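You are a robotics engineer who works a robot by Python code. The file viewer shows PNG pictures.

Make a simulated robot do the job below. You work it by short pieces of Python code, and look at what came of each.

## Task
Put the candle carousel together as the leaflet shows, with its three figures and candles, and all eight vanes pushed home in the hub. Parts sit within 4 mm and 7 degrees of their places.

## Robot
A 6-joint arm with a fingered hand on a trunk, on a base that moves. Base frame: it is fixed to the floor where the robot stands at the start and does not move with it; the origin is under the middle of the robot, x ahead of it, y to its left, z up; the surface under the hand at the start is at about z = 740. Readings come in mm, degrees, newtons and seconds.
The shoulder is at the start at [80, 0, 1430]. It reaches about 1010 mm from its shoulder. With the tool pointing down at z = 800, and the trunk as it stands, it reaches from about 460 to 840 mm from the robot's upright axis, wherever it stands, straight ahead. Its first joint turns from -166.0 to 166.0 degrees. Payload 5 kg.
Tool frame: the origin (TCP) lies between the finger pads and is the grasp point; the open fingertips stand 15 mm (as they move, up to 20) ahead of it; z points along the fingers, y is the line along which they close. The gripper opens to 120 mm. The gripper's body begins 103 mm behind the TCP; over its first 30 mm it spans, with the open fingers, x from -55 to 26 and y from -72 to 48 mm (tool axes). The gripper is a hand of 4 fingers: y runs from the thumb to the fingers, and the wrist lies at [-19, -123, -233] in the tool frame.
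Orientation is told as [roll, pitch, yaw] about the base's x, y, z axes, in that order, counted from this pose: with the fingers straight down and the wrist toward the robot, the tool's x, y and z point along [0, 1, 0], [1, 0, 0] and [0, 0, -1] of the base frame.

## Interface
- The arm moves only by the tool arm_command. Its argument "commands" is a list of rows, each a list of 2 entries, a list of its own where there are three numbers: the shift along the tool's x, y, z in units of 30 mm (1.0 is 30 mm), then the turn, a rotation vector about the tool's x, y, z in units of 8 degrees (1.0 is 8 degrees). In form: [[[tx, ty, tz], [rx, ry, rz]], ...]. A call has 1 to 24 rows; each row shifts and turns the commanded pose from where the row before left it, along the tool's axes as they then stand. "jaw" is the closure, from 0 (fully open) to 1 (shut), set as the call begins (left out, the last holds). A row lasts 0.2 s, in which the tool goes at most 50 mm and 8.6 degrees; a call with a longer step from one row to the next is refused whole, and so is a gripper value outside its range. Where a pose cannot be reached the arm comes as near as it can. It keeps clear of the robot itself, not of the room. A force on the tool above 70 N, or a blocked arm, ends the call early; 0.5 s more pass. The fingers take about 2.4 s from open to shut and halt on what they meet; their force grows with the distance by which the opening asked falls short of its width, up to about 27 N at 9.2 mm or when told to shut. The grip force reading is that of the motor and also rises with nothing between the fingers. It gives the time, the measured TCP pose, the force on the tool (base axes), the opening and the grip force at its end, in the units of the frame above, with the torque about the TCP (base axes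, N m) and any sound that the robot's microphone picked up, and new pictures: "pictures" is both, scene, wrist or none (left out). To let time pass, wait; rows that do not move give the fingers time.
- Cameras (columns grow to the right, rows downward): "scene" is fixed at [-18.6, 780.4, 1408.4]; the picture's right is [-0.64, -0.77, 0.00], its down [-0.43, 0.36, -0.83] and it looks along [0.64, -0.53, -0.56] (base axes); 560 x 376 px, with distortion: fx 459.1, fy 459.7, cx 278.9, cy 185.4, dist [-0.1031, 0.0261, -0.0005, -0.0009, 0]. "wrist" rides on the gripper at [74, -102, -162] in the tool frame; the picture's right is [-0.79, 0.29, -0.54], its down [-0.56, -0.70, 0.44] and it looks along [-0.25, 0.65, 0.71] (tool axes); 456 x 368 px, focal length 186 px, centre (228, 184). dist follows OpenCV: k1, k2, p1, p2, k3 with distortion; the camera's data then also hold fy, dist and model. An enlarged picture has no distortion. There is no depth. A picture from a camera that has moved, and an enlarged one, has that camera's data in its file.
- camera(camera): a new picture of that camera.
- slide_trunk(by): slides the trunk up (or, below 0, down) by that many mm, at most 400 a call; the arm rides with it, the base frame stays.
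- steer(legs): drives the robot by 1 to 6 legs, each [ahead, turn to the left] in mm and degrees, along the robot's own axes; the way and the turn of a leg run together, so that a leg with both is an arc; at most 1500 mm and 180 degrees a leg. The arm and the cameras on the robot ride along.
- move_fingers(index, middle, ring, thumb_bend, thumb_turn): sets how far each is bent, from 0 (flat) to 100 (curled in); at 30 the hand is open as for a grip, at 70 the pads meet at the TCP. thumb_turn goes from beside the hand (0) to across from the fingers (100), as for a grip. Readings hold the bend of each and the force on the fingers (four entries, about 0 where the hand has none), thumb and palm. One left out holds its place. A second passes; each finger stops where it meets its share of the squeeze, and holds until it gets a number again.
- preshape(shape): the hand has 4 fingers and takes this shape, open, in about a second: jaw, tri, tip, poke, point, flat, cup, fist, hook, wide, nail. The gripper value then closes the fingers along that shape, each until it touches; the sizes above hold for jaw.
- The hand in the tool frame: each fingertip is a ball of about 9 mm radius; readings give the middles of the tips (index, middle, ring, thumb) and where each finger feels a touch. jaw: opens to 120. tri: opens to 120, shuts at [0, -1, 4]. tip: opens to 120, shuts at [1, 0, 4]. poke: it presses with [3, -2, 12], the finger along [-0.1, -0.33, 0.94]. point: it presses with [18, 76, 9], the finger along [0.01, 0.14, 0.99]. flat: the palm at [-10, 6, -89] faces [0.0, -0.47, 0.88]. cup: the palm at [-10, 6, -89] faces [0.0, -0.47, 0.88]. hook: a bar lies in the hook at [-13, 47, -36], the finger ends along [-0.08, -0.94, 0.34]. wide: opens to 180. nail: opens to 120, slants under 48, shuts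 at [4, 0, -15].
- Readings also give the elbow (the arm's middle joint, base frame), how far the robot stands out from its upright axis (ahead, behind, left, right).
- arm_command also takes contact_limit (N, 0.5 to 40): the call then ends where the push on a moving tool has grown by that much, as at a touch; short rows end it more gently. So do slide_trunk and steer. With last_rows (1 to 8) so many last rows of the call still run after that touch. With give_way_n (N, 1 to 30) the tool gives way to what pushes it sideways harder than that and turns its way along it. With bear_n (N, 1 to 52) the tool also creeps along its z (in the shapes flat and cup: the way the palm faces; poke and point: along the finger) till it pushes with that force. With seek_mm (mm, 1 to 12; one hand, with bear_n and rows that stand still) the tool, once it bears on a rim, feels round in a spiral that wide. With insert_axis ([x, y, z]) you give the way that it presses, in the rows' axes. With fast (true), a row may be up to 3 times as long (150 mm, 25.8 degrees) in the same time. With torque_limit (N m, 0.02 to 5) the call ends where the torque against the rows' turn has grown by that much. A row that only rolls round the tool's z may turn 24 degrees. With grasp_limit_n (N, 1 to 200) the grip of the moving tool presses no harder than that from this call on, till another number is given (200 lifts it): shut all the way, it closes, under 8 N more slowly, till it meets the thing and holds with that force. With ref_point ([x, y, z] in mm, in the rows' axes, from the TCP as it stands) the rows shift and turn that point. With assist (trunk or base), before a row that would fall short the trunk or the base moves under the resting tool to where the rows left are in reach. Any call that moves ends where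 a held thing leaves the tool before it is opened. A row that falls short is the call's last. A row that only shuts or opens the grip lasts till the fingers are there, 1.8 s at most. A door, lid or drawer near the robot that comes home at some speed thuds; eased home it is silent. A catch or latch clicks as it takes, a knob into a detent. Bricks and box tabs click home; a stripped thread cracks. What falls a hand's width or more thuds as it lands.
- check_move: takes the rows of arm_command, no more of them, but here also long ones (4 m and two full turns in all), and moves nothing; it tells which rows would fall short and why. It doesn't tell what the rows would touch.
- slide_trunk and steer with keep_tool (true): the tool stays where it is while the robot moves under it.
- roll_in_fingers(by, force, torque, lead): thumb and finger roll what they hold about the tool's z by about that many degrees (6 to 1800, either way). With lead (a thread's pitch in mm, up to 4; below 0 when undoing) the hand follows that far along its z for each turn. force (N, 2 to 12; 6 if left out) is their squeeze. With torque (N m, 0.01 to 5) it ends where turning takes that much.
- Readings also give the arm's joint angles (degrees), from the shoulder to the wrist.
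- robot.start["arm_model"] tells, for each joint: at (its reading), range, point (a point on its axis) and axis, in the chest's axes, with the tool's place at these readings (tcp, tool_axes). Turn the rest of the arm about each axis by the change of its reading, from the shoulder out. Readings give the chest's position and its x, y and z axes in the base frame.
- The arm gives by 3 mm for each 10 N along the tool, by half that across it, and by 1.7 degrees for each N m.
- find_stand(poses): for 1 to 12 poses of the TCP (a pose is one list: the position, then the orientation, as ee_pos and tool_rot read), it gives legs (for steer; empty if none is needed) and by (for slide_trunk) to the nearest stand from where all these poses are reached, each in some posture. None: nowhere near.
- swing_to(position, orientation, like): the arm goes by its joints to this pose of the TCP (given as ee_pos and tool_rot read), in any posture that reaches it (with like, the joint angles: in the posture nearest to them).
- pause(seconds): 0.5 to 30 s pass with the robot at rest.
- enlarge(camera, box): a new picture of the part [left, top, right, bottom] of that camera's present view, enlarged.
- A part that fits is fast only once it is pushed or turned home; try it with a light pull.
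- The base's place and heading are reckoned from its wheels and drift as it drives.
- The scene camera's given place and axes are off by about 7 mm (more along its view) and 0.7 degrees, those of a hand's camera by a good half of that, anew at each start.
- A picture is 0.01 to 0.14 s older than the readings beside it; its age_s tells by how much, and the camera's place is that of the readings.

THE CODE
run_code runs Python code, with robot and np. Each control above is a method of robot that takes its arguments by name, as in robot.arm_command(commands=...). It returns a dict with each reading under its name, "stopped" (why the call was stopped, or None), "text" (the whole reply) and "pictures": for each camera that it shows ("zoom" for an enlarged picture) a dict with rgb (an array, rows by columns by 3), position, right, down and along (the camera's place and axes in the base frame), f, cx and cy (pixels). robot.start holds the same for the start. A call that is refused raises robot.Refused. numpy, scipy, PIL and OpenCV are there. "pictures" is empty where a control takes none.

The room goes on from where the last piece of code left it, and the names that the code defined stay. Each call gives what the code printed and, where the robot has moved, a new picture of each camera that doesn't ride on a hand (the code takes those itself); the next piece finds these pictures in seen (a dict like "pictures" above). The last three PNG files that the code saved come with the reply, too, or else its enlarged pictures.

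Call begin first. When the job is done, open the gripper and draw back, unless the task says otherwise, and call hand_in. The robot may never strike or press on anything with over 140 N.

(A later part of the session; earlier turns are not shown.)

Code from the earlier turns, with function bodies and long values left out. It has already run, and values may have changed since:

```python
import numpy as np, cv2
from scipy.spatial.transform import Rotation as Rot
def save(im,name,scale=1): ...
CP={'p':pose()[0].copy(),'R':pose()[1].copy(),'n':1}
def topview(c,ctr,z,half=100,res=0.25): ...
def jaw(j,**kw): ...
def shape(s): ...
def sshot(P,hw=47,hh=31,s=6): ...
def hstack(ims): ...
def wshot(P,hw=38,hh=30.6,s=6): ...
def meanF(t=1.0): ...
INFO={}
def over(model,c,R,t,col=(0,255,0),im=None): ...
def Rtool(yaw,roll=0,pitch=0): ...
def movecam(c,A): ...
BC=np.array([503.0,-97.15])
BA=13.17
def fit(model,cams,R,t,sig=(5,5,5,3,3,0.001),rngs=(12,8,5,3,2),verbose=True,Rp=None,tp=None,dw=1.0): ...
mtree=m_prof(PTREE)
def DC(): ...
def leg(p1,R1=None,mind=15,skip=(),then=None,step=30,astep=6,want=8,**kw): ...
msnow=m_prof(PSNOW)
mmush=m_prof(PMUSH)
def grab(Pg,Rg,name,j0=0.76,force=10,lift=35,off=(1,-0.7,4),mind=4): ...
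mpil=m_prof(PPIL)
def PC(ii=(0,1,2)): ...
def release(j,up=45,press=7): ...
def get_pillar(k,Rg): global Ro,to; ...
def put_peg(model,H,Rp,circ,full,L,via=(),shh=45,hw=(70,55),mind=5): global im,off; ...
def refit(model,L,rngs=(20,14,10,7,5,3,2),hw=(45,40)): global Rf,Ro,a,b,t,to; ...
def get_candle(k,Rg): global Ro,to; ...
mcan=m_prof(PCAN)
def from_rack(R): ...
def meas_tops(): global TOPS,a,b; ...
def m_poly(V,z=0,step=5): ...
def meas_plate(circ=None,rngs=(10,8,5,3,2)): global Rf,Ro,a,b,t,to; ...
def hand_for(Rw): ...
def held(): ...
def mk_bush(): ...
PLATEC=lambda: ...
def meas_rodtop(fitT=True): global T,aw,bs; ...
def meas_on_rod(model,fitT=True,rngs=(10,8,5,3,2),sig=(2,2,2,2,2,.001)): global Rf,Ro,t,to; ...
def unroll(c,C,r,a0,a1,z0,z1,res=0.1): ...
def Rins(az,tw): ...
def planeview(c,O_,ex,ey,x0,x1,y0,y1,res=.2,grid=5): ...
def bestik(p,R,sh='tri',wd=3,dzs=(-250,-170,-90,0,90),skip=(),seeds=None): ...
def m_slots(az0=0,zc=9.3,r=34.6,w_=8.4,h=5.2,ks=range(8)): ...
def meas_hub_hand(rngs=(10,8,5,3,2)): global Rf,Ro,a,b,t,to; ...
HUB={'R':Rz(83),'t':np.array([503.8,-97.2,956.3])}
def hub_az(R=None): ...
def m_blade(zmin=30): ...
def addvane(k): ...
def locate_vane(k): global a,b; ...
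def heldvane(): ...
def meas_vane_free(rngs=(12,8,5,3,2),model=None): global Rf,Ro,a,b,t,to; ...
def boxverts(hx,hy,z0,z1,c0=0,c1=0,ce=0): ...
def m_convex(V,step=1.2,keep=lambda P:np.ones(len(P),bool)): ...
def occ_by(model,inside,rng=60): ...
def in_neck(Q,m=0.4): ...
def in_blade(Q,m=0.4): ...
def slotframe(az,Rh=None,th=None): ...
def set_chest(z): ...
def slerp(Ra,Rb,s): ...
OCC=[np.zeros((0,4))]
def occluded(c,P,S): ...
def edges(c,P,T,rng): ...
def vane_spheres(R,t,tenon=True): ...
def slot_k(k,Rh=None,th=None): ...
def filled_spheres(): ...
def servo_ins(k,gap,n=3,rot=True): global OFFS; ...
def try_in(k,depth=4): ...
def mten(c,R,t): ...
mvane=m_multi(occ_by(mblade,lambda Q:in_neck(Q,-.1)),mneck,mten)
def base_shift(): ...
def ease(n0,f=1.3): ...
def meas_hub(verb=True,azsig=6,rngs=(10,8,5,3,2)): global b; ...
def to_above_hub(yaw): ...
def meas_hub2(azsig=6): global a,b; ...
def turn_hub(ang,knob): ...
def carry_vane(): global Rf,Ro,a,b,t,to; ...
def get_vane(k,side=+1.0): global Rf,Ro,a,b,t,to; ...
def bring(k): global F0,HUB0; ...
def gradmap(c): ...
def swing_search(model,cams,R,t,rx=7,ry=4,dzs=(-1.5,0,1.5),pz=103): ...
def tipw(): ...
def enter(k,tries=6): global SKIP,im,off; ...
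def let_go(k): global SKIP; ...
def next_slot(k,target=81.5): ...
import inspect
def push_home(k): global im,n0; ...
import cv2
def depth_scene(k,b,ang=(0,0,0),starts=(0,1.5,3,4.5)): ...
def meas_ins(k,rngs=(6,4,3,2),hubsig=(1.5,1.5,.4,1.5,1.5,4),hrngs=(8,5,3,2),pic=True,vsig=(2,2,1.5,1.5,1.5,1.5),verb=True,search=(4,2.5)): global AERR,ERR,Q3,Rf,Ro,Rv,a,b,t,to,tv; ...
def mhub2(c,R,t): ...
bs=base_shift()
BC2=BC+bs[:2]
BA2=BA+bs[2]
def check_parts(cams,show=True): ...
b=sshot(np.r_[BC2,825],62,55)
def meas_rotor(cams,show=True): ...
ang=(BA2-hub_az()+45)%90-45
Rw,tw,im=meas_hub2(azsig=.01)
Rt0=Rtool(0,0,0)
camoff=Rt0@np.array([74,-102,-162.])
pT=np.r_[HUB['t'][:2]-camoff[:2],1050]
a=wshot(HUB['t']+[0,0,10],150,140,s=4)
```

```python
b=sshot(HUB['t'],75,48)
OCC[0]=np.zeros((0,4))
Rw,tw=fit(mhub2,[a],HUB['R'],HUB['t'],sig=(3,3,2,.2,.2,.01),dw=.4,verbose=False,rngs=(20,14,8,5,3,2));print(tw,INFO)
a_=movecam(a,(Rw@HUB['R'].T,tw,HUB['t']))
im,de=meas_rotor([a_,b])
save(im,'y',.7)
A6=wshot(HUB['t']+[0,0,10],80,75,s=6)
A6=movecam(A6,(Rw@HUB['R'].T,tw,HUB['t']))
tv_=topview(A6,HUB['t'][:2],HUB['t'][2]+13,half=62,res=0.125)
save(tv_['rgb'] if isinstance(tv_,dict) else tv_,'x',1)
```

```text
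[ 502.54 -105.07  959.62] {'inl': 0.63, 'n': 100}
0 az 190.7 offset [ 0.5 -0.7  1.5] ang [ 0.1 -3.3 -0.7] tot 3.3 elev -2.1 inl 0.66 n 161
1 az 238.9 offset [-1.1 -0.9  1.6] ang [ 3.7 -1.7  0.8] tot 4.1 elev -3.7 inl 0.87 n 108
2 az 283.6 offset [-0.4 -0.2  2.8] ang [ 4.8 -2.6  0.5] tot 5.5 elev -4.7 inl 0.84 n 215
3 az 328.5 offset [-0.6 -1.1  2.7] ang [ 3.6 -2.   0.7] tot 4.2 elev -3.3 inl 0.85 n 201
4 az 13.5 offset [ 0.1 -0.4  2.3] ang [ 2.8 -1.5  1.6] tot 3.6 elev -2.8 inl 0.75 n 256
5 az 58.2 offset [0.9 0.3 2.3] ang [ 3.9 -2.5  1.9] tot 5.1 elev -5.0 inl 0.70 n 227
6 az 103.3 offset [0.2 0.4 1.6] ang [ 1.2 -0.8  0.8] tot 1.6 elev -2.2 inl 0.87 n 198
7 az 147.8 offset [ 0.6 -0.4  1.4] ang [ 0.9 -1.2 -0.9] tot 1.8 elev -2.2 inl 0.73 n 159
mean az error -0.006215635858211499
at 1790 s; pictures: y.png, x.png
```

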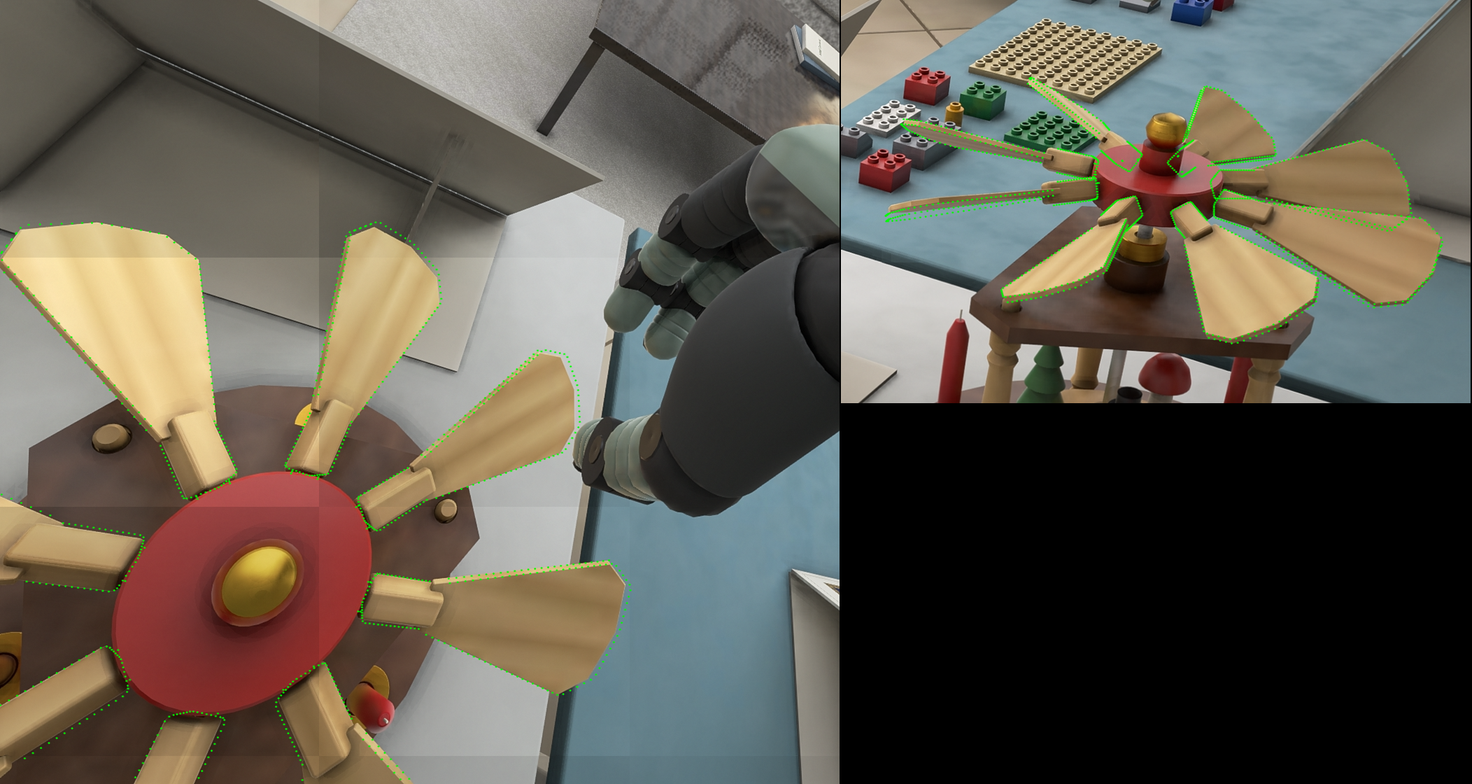

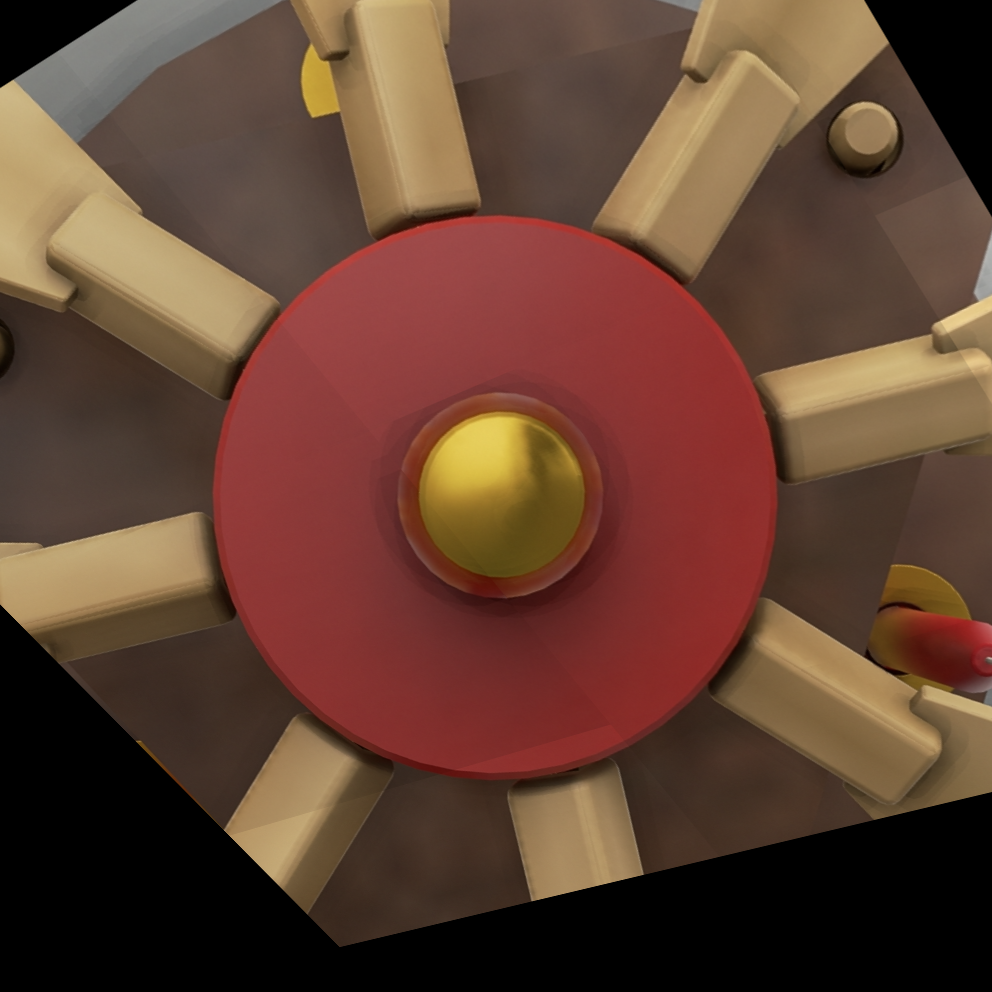

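```python
leg(CP['p']+[0,0,40],Rt0)
leg([500,120,1100],Rtool(10,0,0))
leg([440,330,1080],Rtool(25,0,0))
shape('jaw');jaw(0)
r=robot.pause(seconds=8);print(r['text'][:600])
im=meas_hub(azsig=.01)
b=sshot(HUB['t'],75,48);im,de=meas_rotor([b]);
bs=base_shift();print('base shift',bs)
b=sshot(np.r_[BC2,825],62,55);check_parts([b])
save(sshot(np.r_[HUB['t'][:2],870],85,85)['rgb'],'x',1)
save(cv2.resize(sshot(np.r_[HUB['t'][:2],940],30,30)['rgb'],None,fx=2,fy=2,interpolation=cv2.INTER_CUBIC),'y',1)
```

```text
clock: 1804.7
ee_pos: [440.1, 332.0, 1079.1]
tool_rot: [-0.3, -0.1, 25.0]
force: [-0.6, -0.4, -0.6]
mean force: [-0.02, 0.1, 0.17]
moment: [0.02, -0.02, 0.01]
gripper_width: 114.2
finger_force: 0.1
shape: jaw
bend: [32.0, 30.0, 30.0, 30.0, 97.0]
finger forces: [0.0, 0.1, 0.0, 0.0, 0.0, 0.0]
fingertips: [[7.6, 63.3, 6.8], [-13.7, 69.2, 3.9], [-36.5, 68.9, 0.0], [0.0, -70.1, 1.2]]
joint angles: [-45.6, 8.9, 0.0, 126.6, -12.6, -100.0, 14.3]
elbow: [149.1, 74.3, 1100.3]
trunk travel left (down, up): [-773.0, 67.0]
robot x, y, heading: [0.3, -0.0, 0.1]
stands out: [536.0, 296.0, 378.0, 338.0]
chest
hub [ 502.67 -102.28  956.86] az -166.6 lean [-0.58  0.44] inl 0.75
0 az 193.6 offset [ 0.5 -0.2  1.6] ang [ 2.6 -1.3 -2.5] tot 3.8 elev -3.3 inl 0.73 n 134
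1 az 238.3 offset [-1.4 -1.   4.3] ang [ 2.  -1.3 -0.1] tot 2.4 elev -2.3 inl 0.80 n 40
2 az 283.9 offset [-0.7  0.   3.8] ang [ 4.8 -2.2 -0.7] tot 5.4 elev -4.7 inl 0.90 n 118
3 az 329.0 offset [-0.4 -0.8 -0.1] ang [ 3.5 -1.3  0.4] tot 3.7 elev -3.0 inl 0.94 n 88
4 az 14.3 offset [-0.2 -1.   3.9] ang [ 1.9 -0.2  4.3] tot 4.7 elev -1.3 inl 0.60 n 125
5 az 58.6 offset [-0.3  0.   1.7] ang [ 2.9 -1.4 -1.8] tot 3.7 elev -3.3 inl 0.74 n 139
6 az 103.2 offset [-0.5 -0.1 -0.2] ang [ 1.6 -1.1  0.9] tot 2.1 elev -2.5 inl 0.91 n 162
7 az 148.0 offset [ 0.7 -0.7  0.7] ang [ 1.4 -1.3 -1.2] tot 2.2 elev -2.5 inl 0.75 n 135
mean az error 0.1543264676879943
base shift [ 0.26 -4.15  0.23  0.9  82.  ]
tree r 41.0 az 12.7 z 785.2 lean [ 0.8 -0.5] inl 0.78 n 154
snow r 39.5 az 136.7 z 787.0 lean [ 0.5 -0.5] inl 0.72 n 146
mush r 43.1 az 257.0 z 787.1 lean [ 0.2 -0.2] inl 0.74 n 109
c0 r 101.2 az 13.2 z 749.9 lean [0.5 0.1] inl 0.84 n 85
c1 r 101.3 az 133.2 z 750.6 lean [0.1 0.5] inl 0.89 n 85
c2 r 100.1 az 254.6 z 750.8 lean [ 0.3 -0.5] inl 0.60 n 57
p0 r 83.2 az 73.1 z 749.4 lean [-0.1  0.7] inl 0.89 n 226
p1 r 84.4 az 193.6 z 750.3 lean [0.1 0.7] inl 0.84 n 220
p2 r 82.7 az 311.9 z 749.5 lean [2.  0.2] inl 0.73 n 144
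at 1805 s; pictures: scene, x.png, y.png
```

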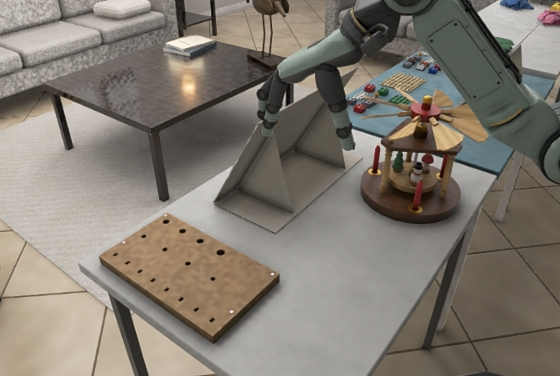

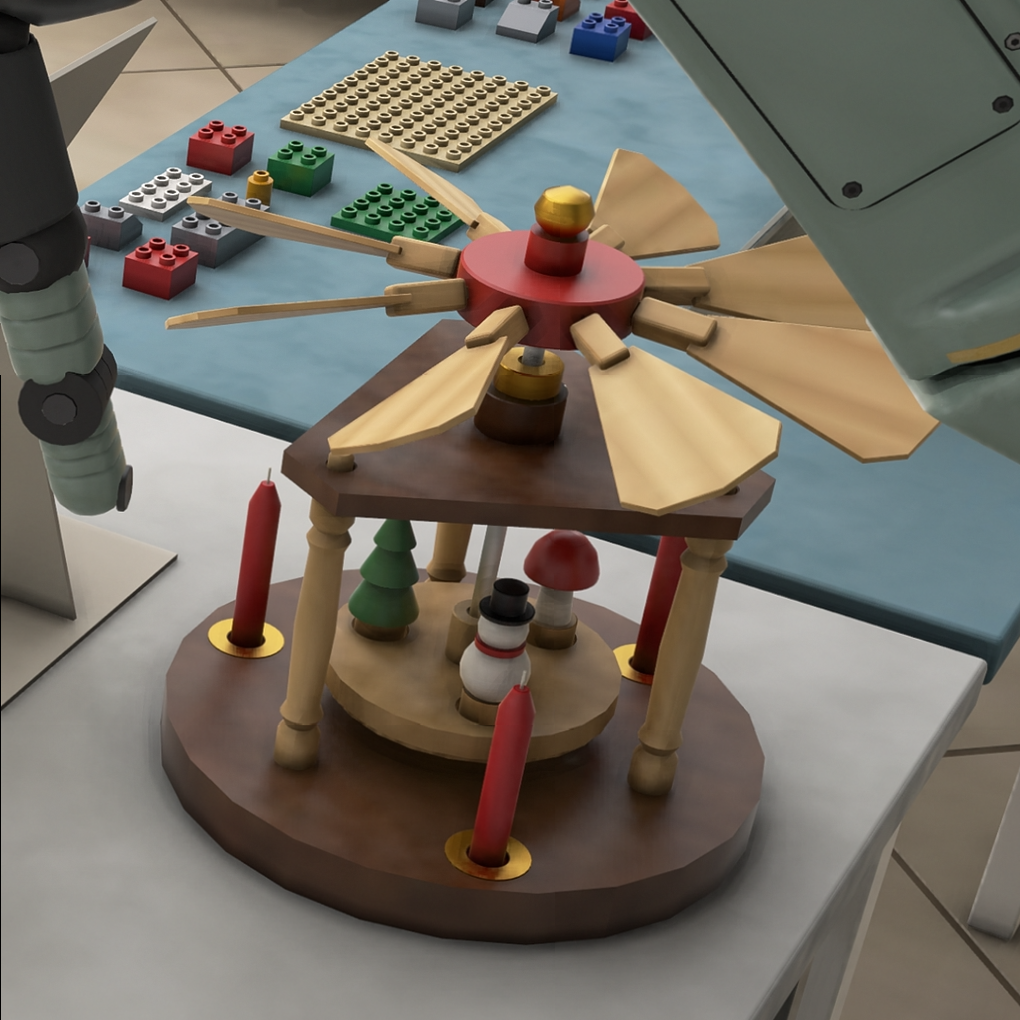

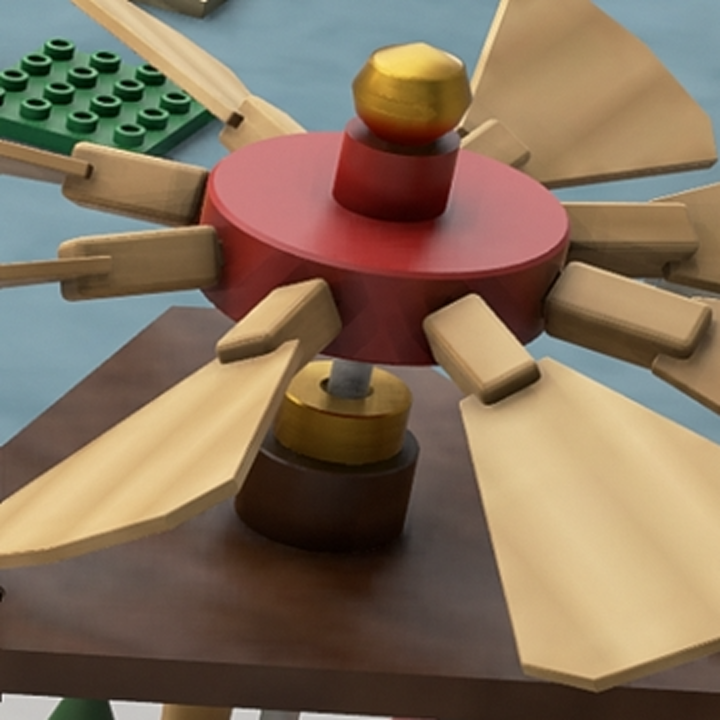

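Request:
hand_in()

```text
Handed in.
```

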